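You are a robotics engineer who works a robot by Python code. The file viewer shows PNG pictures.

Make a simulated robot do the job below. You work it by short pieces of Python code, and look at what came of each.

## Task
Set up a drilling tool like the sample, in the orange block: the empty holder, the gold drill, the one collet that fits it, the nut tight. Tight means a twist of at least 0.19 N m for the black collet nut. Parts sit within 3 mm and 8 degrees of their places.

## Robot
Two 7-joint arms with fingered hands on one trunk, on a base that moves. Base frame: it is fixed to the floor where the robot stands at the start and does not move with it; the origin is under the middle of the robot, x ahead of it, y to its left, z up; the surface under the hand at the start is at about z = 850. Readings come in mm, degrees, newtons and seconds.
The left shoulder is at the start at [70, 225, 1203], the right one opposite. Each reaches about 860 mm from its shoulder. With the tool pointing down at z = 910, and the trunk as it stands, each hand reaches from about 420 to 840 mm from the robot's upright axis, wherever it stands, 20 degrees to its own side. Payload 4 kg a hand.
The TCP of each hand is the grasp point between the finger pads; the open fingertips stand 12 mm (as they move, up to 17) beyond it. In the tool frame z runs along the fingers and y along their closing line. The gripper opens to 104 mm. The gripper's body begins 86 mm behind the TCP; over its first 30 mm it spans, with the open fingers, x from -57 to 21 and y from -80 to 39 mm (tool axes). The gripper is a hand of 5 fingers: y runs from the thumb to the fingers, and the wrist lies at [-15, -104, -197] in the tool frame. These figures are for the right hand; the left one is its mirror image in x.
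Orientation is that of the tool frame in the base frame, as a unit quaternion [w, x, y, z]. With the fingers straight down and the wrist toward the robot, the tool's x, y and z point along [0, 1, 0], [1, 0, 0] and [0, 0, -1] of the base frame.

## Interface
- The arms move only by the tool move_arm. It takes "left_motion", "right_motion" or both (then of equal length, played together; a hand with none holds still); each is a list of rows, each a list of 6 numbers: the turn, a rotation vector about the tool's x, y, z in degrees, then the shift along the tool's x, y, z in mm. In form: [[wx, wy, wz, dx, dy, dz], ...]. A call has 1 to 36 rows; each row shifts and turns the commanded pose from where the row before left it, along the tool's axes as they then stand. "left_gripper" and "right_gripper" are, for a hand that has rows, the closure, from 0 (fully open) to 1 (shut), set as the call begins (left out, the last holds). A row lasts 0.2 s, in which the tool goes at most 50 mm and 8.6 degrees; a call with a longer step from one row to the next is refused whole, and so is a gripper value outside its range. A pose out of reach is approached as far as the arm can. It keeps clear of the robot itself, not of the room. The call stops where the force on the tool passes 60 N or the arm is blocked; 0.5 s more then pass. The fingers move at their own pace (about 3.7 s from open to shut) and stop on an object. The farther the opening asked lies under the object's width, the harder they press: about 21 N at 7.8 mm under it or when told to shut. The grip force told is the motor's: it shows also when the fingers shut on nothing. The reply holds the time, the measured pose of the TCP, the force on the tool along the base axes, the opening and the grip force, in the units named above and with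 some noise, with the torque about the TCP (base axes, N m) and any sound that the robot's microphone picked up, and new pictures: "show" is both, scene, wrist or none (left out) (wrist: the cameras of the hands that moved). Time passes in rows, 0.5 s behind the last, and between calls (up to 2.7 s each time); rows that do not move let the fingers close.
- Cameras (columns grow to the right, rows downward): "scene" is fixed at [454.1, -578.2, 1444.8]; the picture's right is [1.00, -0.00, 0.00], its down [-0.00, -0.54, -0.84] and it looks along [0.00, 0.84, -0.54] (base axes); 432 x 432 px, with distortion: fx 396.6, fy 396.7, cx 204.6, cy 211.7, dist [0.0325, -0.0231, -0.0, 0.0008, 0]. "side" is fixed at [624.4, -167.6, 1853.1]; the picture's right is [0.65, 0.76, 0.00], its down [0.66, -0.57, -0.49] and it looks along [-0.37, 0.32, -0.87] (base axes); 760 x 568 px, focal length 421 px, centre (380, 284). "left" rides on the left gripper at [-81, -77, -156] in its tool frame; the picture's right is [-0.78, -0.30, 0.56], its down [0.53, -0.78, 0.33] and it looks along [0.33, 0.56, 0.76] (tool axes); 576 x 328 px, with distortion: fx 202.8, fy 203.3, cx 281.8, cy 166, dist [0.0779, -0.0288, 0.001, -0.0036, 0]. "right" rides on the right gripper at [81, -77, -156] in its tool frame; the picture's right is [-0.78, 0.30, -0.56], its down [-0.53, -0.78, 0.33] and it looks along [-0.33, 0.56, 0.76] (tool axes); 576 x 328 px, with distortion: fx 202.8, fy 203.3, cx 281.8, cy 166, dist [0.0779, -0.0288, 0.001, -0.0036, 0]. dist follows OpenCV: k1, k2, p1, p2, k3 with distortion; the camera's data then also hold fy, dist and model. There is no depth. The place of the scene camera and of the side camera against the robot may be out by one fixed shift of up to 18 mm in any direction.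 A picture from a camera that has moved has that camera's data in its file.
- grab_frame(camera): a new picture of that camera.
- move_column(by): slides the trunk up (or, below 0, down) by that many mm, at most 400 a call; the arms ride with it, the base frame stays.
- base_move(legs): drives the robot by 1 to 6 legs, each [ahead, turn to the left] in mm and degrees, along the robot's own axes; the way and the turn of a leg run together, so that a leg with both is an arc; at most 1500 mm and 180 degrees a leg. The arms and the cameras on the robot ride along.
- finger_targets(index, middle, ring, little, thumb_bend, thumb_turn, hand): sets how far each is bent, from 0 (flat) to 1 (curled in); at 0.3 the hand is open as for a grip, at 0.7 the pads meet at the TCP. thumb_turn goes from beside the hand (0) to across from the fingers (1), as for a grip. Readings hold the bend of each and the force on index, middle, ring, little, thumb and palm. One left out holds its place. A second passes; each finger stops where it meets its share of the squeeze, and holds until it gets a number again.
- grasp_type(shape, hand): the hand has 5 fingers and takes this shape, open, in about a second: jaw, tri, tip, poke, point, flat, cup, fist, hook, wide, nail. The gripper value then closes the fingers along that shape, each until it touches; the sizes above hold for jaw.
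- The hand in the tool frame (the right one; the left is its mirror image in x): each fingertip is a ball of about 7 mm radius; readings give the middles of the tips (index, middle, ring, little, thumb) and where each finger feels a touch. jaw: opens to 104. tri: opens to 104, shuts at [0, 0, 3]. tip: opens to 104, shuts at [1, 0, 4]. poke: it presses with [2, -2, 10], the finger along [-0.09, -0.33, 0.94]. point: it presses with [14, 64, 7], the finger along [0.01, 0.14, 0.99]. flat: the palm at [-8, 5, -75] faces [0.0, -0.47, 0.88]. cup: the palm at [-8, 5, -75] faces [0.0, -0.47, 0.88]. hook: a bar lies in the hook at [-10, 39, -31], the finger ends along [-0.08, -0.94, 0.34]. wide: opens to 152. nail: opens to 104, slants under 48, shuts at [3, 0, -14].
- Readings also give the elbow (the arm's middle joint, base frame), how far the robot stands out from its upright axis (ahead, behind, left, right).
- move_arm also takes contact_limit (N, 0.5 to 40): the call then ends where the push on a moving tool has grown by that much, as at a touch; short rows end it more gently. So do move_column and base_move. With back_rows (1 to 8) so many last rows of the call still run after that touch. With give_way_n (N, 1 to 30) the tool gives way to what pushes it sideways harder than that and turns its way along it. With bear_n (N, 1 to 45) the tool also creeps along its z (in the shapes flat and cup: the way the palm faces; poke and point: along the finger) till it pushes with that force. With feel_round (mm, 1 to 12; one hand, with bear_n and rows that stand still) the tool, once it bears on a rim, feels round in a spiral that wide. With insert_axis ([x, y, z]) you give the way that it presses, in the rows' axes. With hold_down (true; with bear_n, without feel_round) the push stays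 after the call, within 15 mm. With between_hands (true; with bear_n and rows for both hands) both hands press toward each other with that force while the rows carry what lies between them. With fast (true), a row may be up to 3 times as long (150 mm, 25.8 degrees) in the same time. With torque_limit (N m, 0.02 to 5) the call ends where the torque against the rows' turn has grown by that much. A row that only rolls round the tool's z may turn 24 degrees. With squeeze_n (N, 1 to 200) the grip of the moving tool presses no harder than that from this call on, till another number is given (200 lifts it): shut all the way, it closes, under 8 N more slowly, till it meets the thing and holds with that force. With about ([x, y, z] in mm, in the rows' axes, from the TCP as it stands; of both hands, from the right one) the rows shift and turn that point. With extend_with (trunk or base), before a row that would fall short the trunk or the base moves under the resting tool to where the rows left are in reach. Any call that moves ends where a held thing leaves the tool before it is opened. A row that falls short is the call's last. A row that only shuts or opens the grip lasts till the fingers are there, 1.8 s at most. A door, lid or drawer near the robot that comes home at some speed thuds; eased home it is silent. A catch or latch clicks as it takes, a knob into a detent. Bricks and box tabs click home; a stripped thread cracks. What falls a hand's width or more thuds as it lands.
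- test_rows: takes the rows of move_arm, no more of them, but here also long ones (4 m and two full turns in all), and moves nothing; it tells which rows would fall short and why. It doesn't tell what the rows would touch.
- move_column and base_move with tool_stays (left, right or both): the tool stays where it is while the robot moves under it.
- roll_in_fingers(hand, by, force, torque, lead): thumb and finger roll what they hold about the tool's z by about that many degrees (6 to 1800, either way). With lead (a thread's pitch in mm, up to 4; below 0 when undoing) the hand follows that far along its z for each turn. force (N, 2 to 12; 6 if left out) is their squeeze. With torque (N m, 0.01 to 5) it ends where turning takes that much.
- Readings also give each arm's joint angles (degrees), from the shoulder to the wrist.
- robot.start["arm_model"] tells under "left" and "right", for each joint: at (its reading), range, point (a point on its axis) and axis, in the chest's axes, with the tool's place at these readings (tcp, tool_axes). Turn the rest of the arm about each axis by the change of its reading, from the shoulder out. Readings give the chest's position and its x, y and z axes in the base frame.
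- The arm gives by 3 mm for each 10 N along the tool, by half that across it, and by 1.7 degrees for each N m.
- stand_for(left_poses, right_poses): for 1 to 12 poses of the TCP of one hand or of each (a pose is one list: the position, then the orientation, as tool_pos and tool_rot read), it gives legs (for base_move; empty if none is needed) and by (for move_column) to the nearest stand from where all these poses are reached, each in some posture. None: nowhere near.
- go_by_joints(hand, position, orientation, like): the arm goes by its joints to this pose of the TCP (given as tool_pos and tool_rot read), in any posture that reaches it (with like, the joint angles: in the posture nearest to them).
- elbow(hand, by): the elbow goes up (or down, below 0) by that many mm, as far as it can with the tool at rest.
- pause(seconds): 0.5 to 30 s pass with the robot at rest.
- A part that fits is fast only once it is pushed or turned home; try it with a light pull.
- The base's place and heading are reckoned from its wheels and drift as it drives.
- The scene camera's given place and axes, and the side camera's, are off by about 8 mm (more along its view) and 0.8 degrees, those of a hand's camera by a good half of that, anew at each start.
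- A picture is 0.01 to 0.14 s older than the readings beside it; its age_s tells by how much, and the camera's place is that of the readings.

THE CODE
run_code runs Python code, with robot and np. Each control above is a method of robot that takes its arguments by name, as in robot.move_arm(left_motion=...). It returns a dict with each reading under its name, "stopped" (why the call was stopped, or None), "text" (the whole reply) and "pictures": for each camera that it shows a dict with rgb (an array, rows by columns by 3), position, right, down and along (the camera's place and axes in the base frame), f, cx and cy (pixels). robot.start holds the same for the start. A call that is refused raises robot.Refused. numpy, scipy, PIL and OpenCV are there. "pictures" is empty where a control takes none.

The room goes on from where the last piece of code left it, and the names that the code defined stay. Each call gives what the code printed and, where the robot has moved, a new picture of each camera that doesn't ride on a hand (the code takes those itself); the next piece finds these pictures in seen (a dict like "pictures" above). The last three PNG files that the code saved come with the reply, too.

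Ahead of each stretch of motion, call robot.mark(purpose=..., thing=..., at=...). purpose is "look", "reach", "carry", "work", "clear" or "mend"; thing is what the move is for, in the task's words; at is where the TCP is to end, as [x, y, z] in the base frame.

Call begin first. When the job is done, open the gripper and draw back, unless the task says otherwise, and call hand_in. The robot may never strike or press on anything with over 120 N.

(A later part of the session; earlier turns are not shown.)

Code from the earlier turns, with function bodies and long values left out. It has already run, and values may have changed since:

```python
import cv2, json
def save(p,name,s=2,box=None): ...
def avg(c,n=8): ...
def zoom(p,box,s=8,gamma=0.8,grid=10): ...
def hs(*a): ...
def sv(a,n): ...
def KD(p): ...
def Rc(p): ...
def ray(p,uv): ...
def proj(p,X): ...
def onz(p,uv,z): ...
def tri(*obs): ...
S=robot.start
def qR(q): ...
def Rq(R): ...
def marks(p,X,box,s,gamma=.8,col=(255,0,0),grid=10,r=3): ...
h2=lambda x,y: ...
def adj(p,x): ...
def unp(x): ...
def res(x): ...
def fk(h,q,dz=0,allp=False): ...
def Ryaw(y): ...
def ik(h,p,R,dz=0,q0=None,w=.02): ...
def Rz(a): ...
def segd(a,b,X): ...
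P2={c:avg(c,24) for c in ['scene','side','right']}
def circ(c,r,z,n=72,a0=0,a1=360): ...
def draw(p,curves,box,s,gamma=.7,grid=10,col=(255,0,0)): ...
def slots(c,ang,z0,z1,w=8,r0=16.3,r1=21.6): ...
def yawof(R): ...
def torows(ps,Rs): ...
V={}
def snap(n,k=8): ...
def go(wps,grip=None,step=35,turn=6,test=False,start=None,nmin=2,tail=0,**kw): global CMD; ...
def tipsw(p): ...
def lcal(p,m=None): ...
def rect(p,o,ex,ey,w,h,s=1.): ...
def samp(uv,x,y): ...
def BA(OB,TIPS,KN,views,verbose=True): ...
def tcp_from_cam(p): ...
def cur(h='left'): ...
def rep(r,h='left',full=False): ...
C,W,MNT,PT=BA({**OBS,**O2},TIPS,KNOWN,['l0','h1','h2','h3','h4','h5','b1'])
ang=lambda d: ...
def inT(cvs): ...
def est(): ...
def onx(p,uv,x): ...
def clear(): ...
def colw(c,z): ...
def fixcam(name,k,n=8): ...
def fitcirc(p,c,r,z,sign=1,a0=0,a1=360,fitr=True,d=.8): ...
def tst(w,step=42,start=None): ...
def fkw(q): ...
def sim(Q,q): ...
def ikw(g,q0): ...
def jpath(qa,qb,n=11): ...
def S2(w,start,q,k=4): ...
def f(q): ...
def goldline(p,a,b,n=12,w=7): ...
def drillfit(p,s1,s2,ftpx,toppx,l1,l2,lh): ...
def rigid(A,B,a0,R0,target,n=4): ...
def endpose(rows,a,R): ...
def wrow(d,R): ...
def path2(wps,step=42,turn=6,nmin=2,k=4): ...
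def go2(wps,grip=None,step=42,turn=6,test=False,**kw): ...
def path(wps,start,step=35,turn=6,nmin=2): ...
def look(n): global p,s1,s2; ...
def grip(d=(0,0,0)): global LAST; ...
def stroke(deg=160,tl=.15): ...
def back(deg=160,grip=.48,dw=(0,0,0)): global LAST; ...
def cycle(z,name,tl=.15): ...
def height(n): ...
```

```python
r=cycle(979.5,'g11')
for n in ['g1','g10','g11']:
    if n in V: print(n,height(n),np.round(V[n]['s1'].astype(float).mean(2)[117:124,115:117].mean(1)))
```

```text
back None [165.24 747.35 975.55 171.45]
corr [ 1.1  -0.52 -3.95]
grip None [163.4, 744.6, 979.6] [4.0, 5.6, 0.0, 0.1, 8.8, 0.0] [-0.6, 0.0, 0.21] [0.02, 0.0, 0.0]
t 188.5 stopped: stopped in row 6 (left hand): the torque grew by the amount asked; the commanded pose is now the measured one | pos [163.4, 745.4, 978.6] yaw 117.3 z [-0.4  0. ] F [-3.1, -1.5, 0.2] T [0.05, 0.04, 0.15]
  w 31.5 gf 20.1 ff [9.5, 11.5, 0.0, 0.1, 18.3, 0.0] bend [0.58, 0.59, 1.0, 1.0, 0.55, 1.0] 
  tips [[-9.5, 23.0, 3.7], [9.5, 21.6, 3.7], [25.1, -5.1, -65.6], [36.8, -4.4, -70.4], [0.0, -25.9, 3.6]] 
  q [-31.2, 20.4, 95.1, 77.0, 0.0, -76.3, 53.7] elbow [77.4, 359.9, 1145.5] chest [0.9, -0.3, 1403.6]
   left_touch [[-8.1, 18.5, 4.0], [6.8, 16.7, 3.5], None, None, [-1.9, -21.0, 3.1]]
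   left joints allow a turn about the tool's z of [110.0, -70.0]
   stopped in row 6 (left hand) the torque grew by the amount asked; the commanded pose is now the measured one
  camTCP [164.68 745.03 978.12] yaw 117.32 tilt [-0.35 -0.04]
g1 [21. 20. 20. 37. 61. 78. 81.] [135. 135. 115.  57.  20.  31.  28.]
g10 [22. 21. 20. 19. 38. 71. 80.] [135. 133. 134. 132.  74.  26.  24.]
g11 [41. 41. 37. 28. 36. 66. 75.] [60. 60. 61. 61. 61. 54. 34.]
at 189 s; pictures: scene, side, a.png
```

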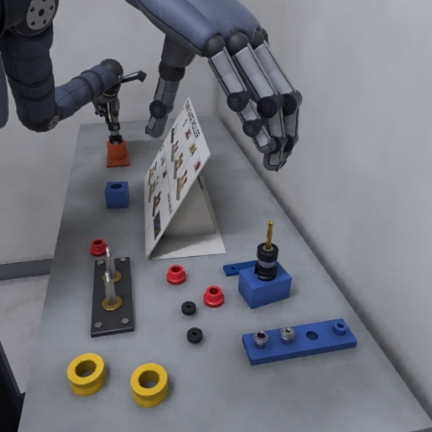

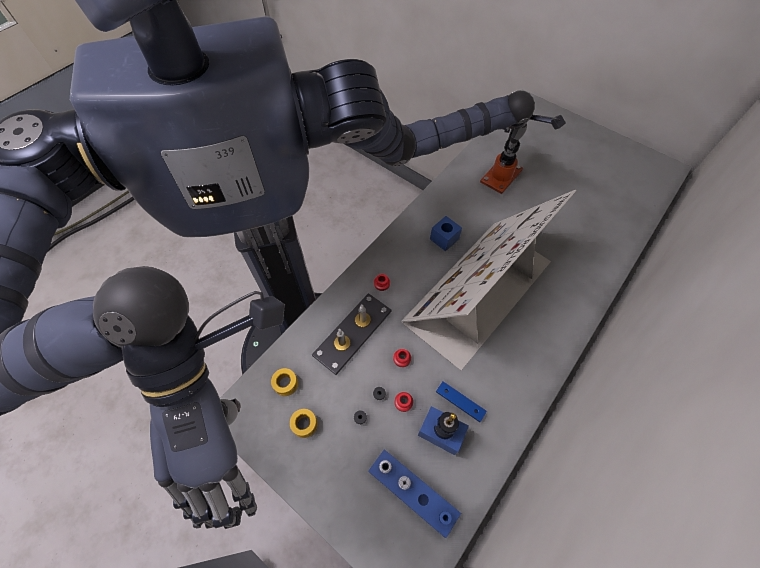

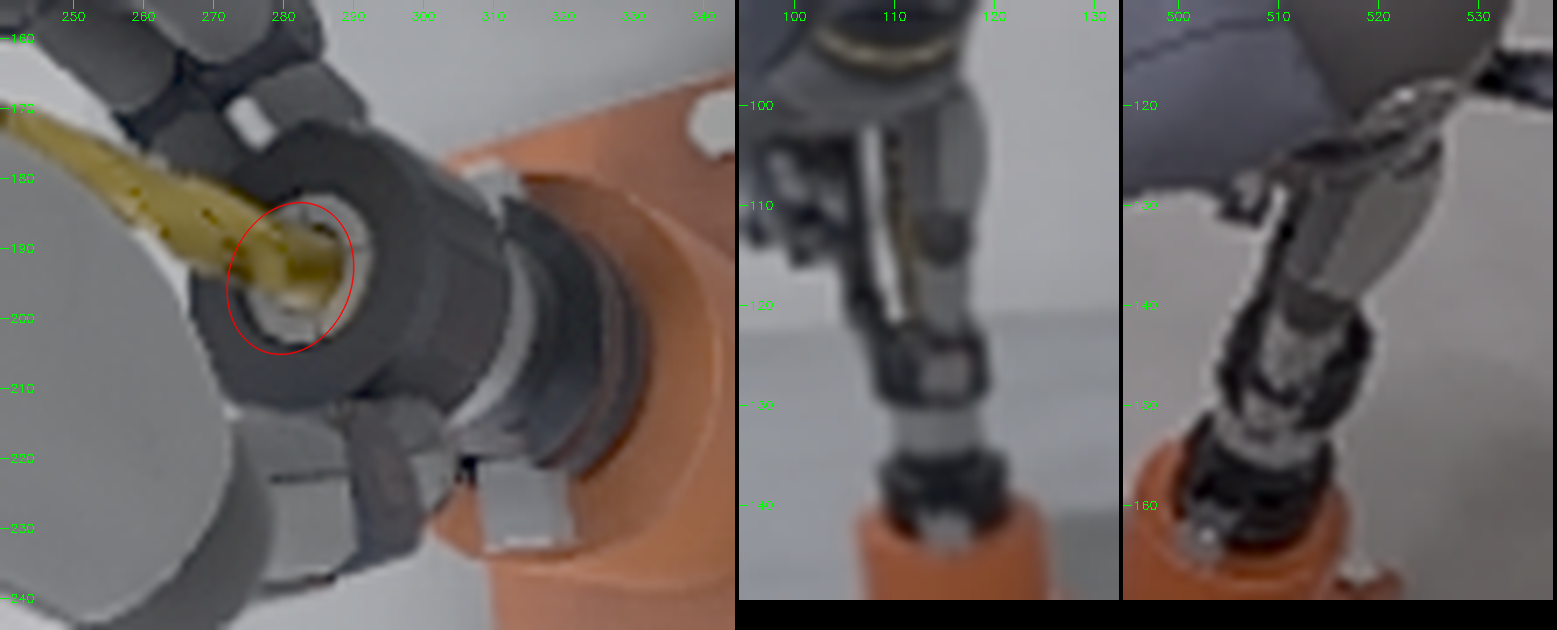

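```python
r=rep(robot.move_arm(left_motion=[[0,0,2,0,0,0]]*8,torque_limit=.14));look('g12')
```

```text
t 189.8 stopped: stopped in row 3 (left hand): the torque grew by the amount asked; the commanded pose is now the measured one | pos [162.3, 745.1, 978.6] yaw 113.4 z [-0.6 -0. ] F [-1.5, -1.4, 2.8] T [0.06, 0.02, 0.27]
  w 31.3 gf 20.2 ff [10.4, 10.3, 0.0, 0.1, 18.6, 0.1] bend [0.58, 0.6, 1.0, 1.0, 0.55, 1.0] 
  tips [[-8.6, 22.6, 3.7], [9.5, 21.6, 3.7], [26.6, -5.3, -66.0], [36.8, -4.4, -70.4], [0.0, -25.9, 3.6]] 
  q [-32.1, 19.5, 94.9, 77.6, 2.1, -74.2, 50.6] elbow [69.2, 358.9, 1148.2] chest [-0.4, -1.1, 1403.7]
   left_touch [[-8.2, 19.6, 3.4], [6.7, 16.5, 3.9], None, None, [-1.3, -21.0, 3.2]]
   left joints allow a turn about the tool's z of [110.0, -80.0]
   stopped in row 3 (left hand) the torque grew by the amount asked; the commanded pose is now the measured one
  camTCP [163.27 746.05 979.37] yaw 113.47 tilt [-0.63  0.06]
at 190 s; pictures: scene, side, a.png
```

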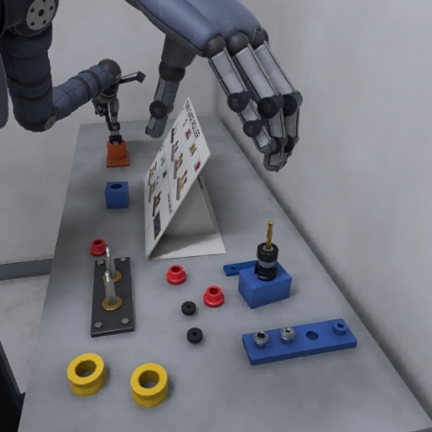

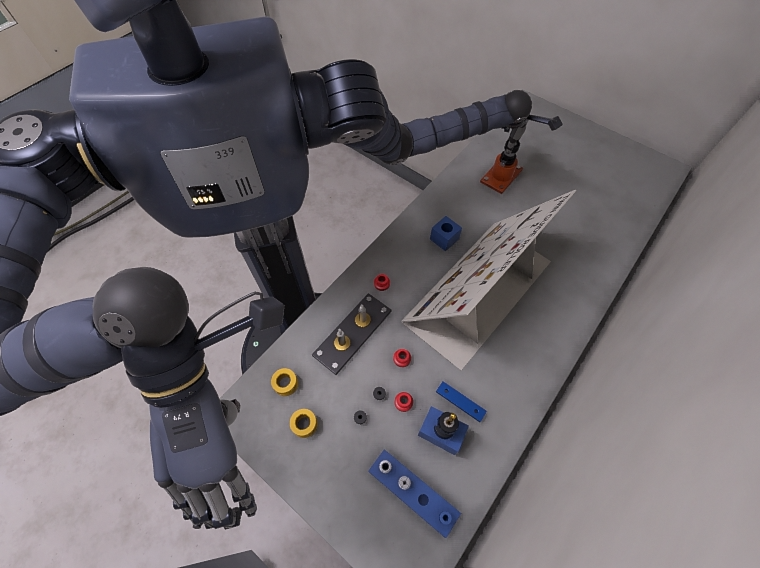

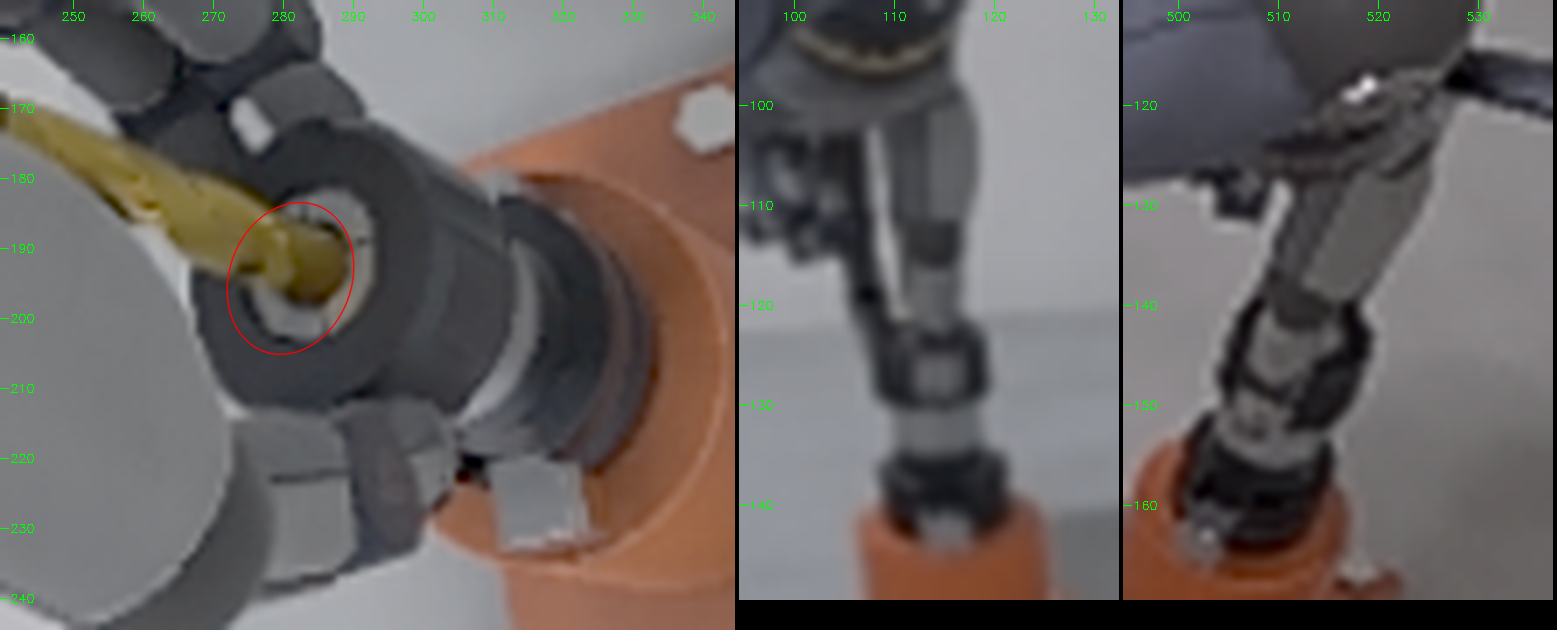

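```python
r=robot.pause(seconds=0.5);LAST=r
print(r['t'],r['left_torque'],r.get('left_mean force'),r['left_finger forces'],[k for k in r if k not in S]);print(est())
```

```text
190.3 [0.02, -0.01, 0.28] [-2.68, -1.49, 2.19] [10.3, 10.2, 0.1, 0.1, 19.0, 0.0] ['left_mean force', 'left_touch', 'right_mean force']
[162.81 745.58 978.92 113.45]
at 190 s; pictures: scene, side
```

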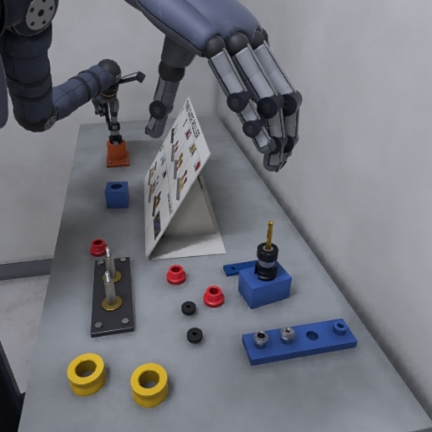

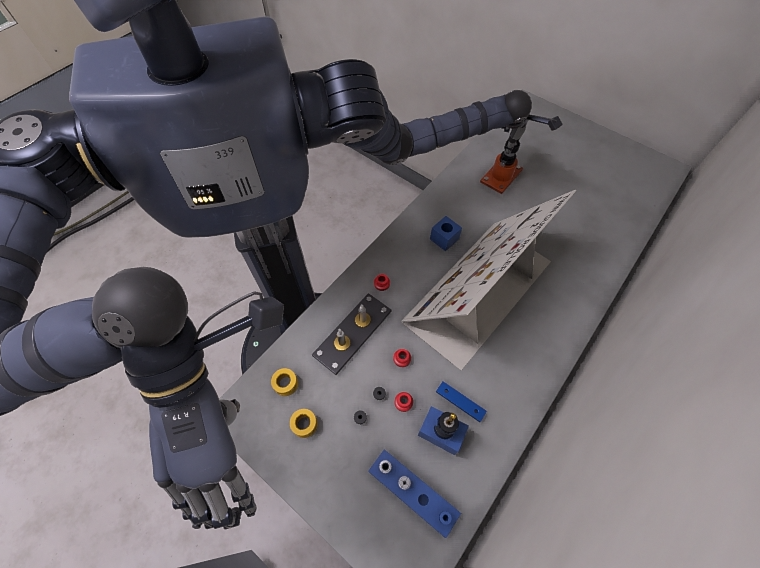

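```python
robot.mark(purpose='clear',thing='the black collet nut',at=[168,715,1140])
r=rep(robot.move_arm(left_motion=[[0]*6],left_gripper=0.45))
r=go2([[164,745,1065,113],[168,715,1140,100]],step=30,grip=0.2)
p=lcal(snap('z',10));s1=fixcam('scene','sc',20);s2=fixcam('side','sd',20);hb=np.array([165.2,744.4])
u,v=proj(p,np.r_[hb,970]).astype(int)
sv(hs(draw(p,[],(u-45,v-40,u+45,v+40),8,.6),zoom(s1,(95,95,135,170),9,.7),zoom(s2,(480,115,530,195),8,.7)),'a.png')
# same model on the new tool and on the sample
b0=W['block top'][:2]+[0.5,0];sm=W['sample tip'][:2]
mod=lambda c,z:[circ(c,23,z+1.5),circ(c,20,z+47),circ(c,20,z+66),circ(c,5,z+123)]
sv(hs(draw(s1,mod(b0,918),(95,95,135,150),12,.7),draw(s1,mod(sm,906),(245,212,290,285),9,.7)),'b.png')
d=np.abs(s1['rgb'].astype(int)-V['e1'].get('s1',V['f3']['s1'])).max(2);d2=np.abs(s2['rgb'].astype(int)-P2['side']['rgb']).max(2)
sv(hs(zoom(s2,(260,110,600,568),2,.8,0),np.repeat(cv2.resize(np.clip(d2[110:568,260:600]*4,0,255).astype(np.uint8),None,fx=2,fy=2)[...,None],3,2)),'c.png')
```

```text
t 191.8 stopped: None | pos [163.5, 744.7, 977.6] yaw 113.1 z [-0.5  0. ] F [-0.3, 0.5, 1.0] T [0.04, 0.02, -0.01]
  w 56.6 gf 0.1 ff [0.0, 0.1, 0.0, 0.1, 0.1, 0.0] bend [0.48, 0.48, 0.97, 0.98, 0.48, 1.0] 
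  tips [[-9.0, 35.1, 4.0], [8.5, 35.4, 4.5], [25.3, -6.8, -58.4], [36.5, -8.2, -63.9], [0.2, -37.6, 3.2]] 
  q [-32.2, 19.4, 94.8, 77.5, 2.5, -73.9, 50.2] elbow [69.2, 358.9, 1148.2] chest [0.9, 0.3, 1403.6]
   left_mean force [-0.9, -0.32, 0.61]
   right_mean force [0.2, -0.02, -0.04]
   left joints allow a turn about the tool's z of [110.0, -80.0]
  camTCP [163.92 745.63 977.92] yaw 113.03 tilt [-0.54  0.08]
t 194.0 stopped: None | pos [167.1, 713.2, 1140.5] yaw 99.9 z [-0.1 -0.1] F [0.0, -0.6, -0.9] T [0.02, 0.0, 0.01]
  w 83.3 gf 0.0 ff [0.1, 0.0, 0.0, 0.0, 0.0, 0.1] bend [0.38, 0.38, 0.95, 0.96, 0.38, 0.98] 
  tips [[-9.0, 49.3, 3.9], [9.2, 48.3, 4.5], [25.2, -7.0, -55.9], [36.1, -9.1, -61.1], [0.5, -50.3, 2.9]] 
  q [-41.2, 20.1, 106.2, 100.4, 17.6, -94.6, 35.3] elbow [33.2, 380.0, 1178.1] chest [0.9, 0.4, 1403.6]
   left joints allow a turn about the tool's z of [140.0, -40.0]
  camTCP [ 168.85  714.63 1140.68] yaw 99.97 tilt [-0.18 -0.18]
at 194 s; pictures: scene, side, a.png, b.png, c.png
```

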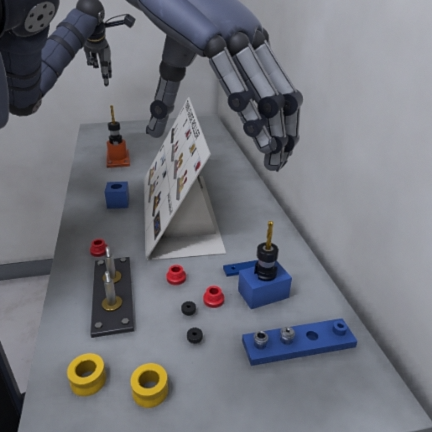

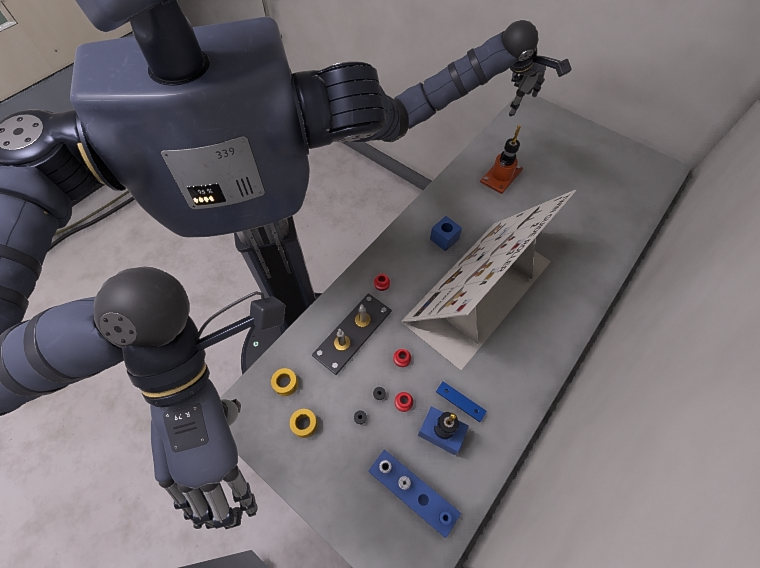

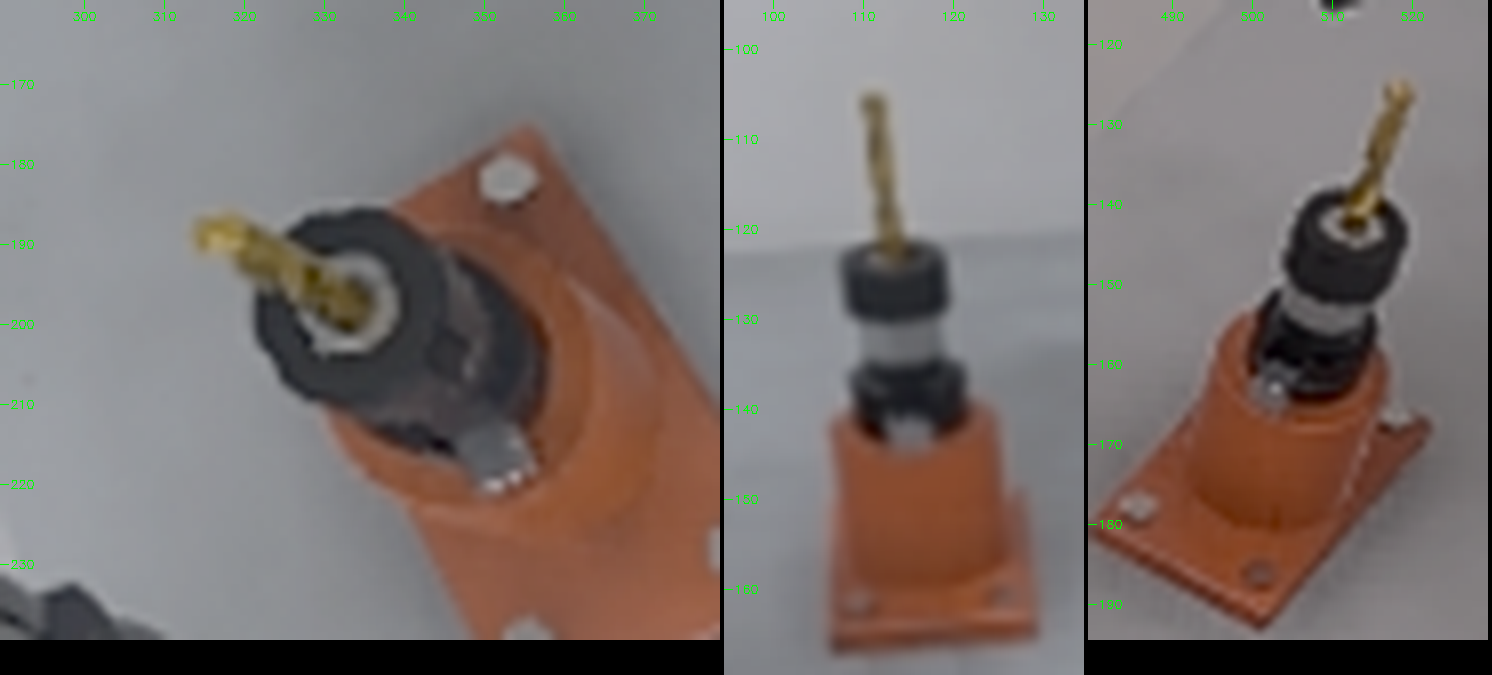

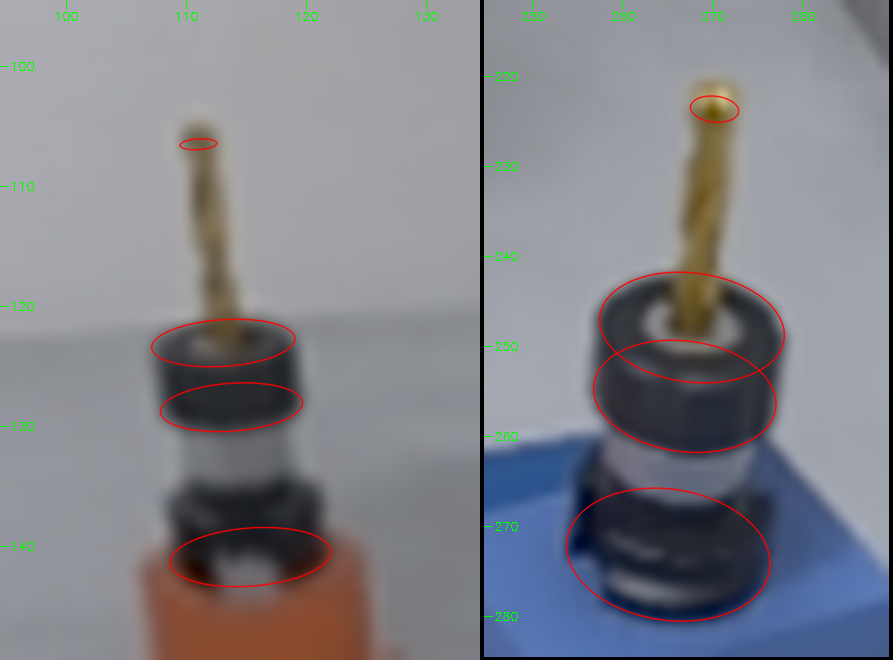

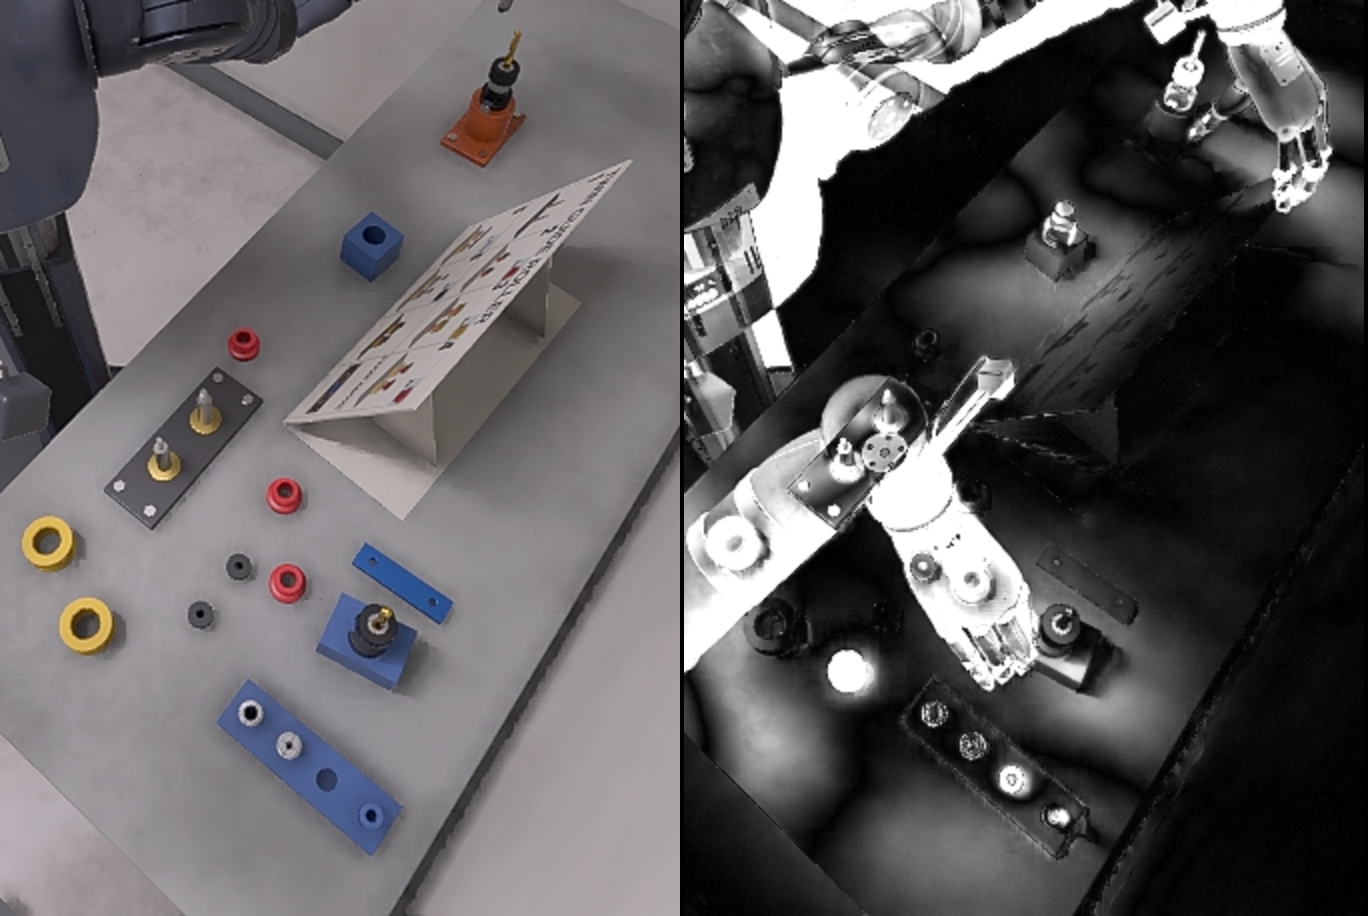

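Request:
hand_in()

```text
Handed in.
```

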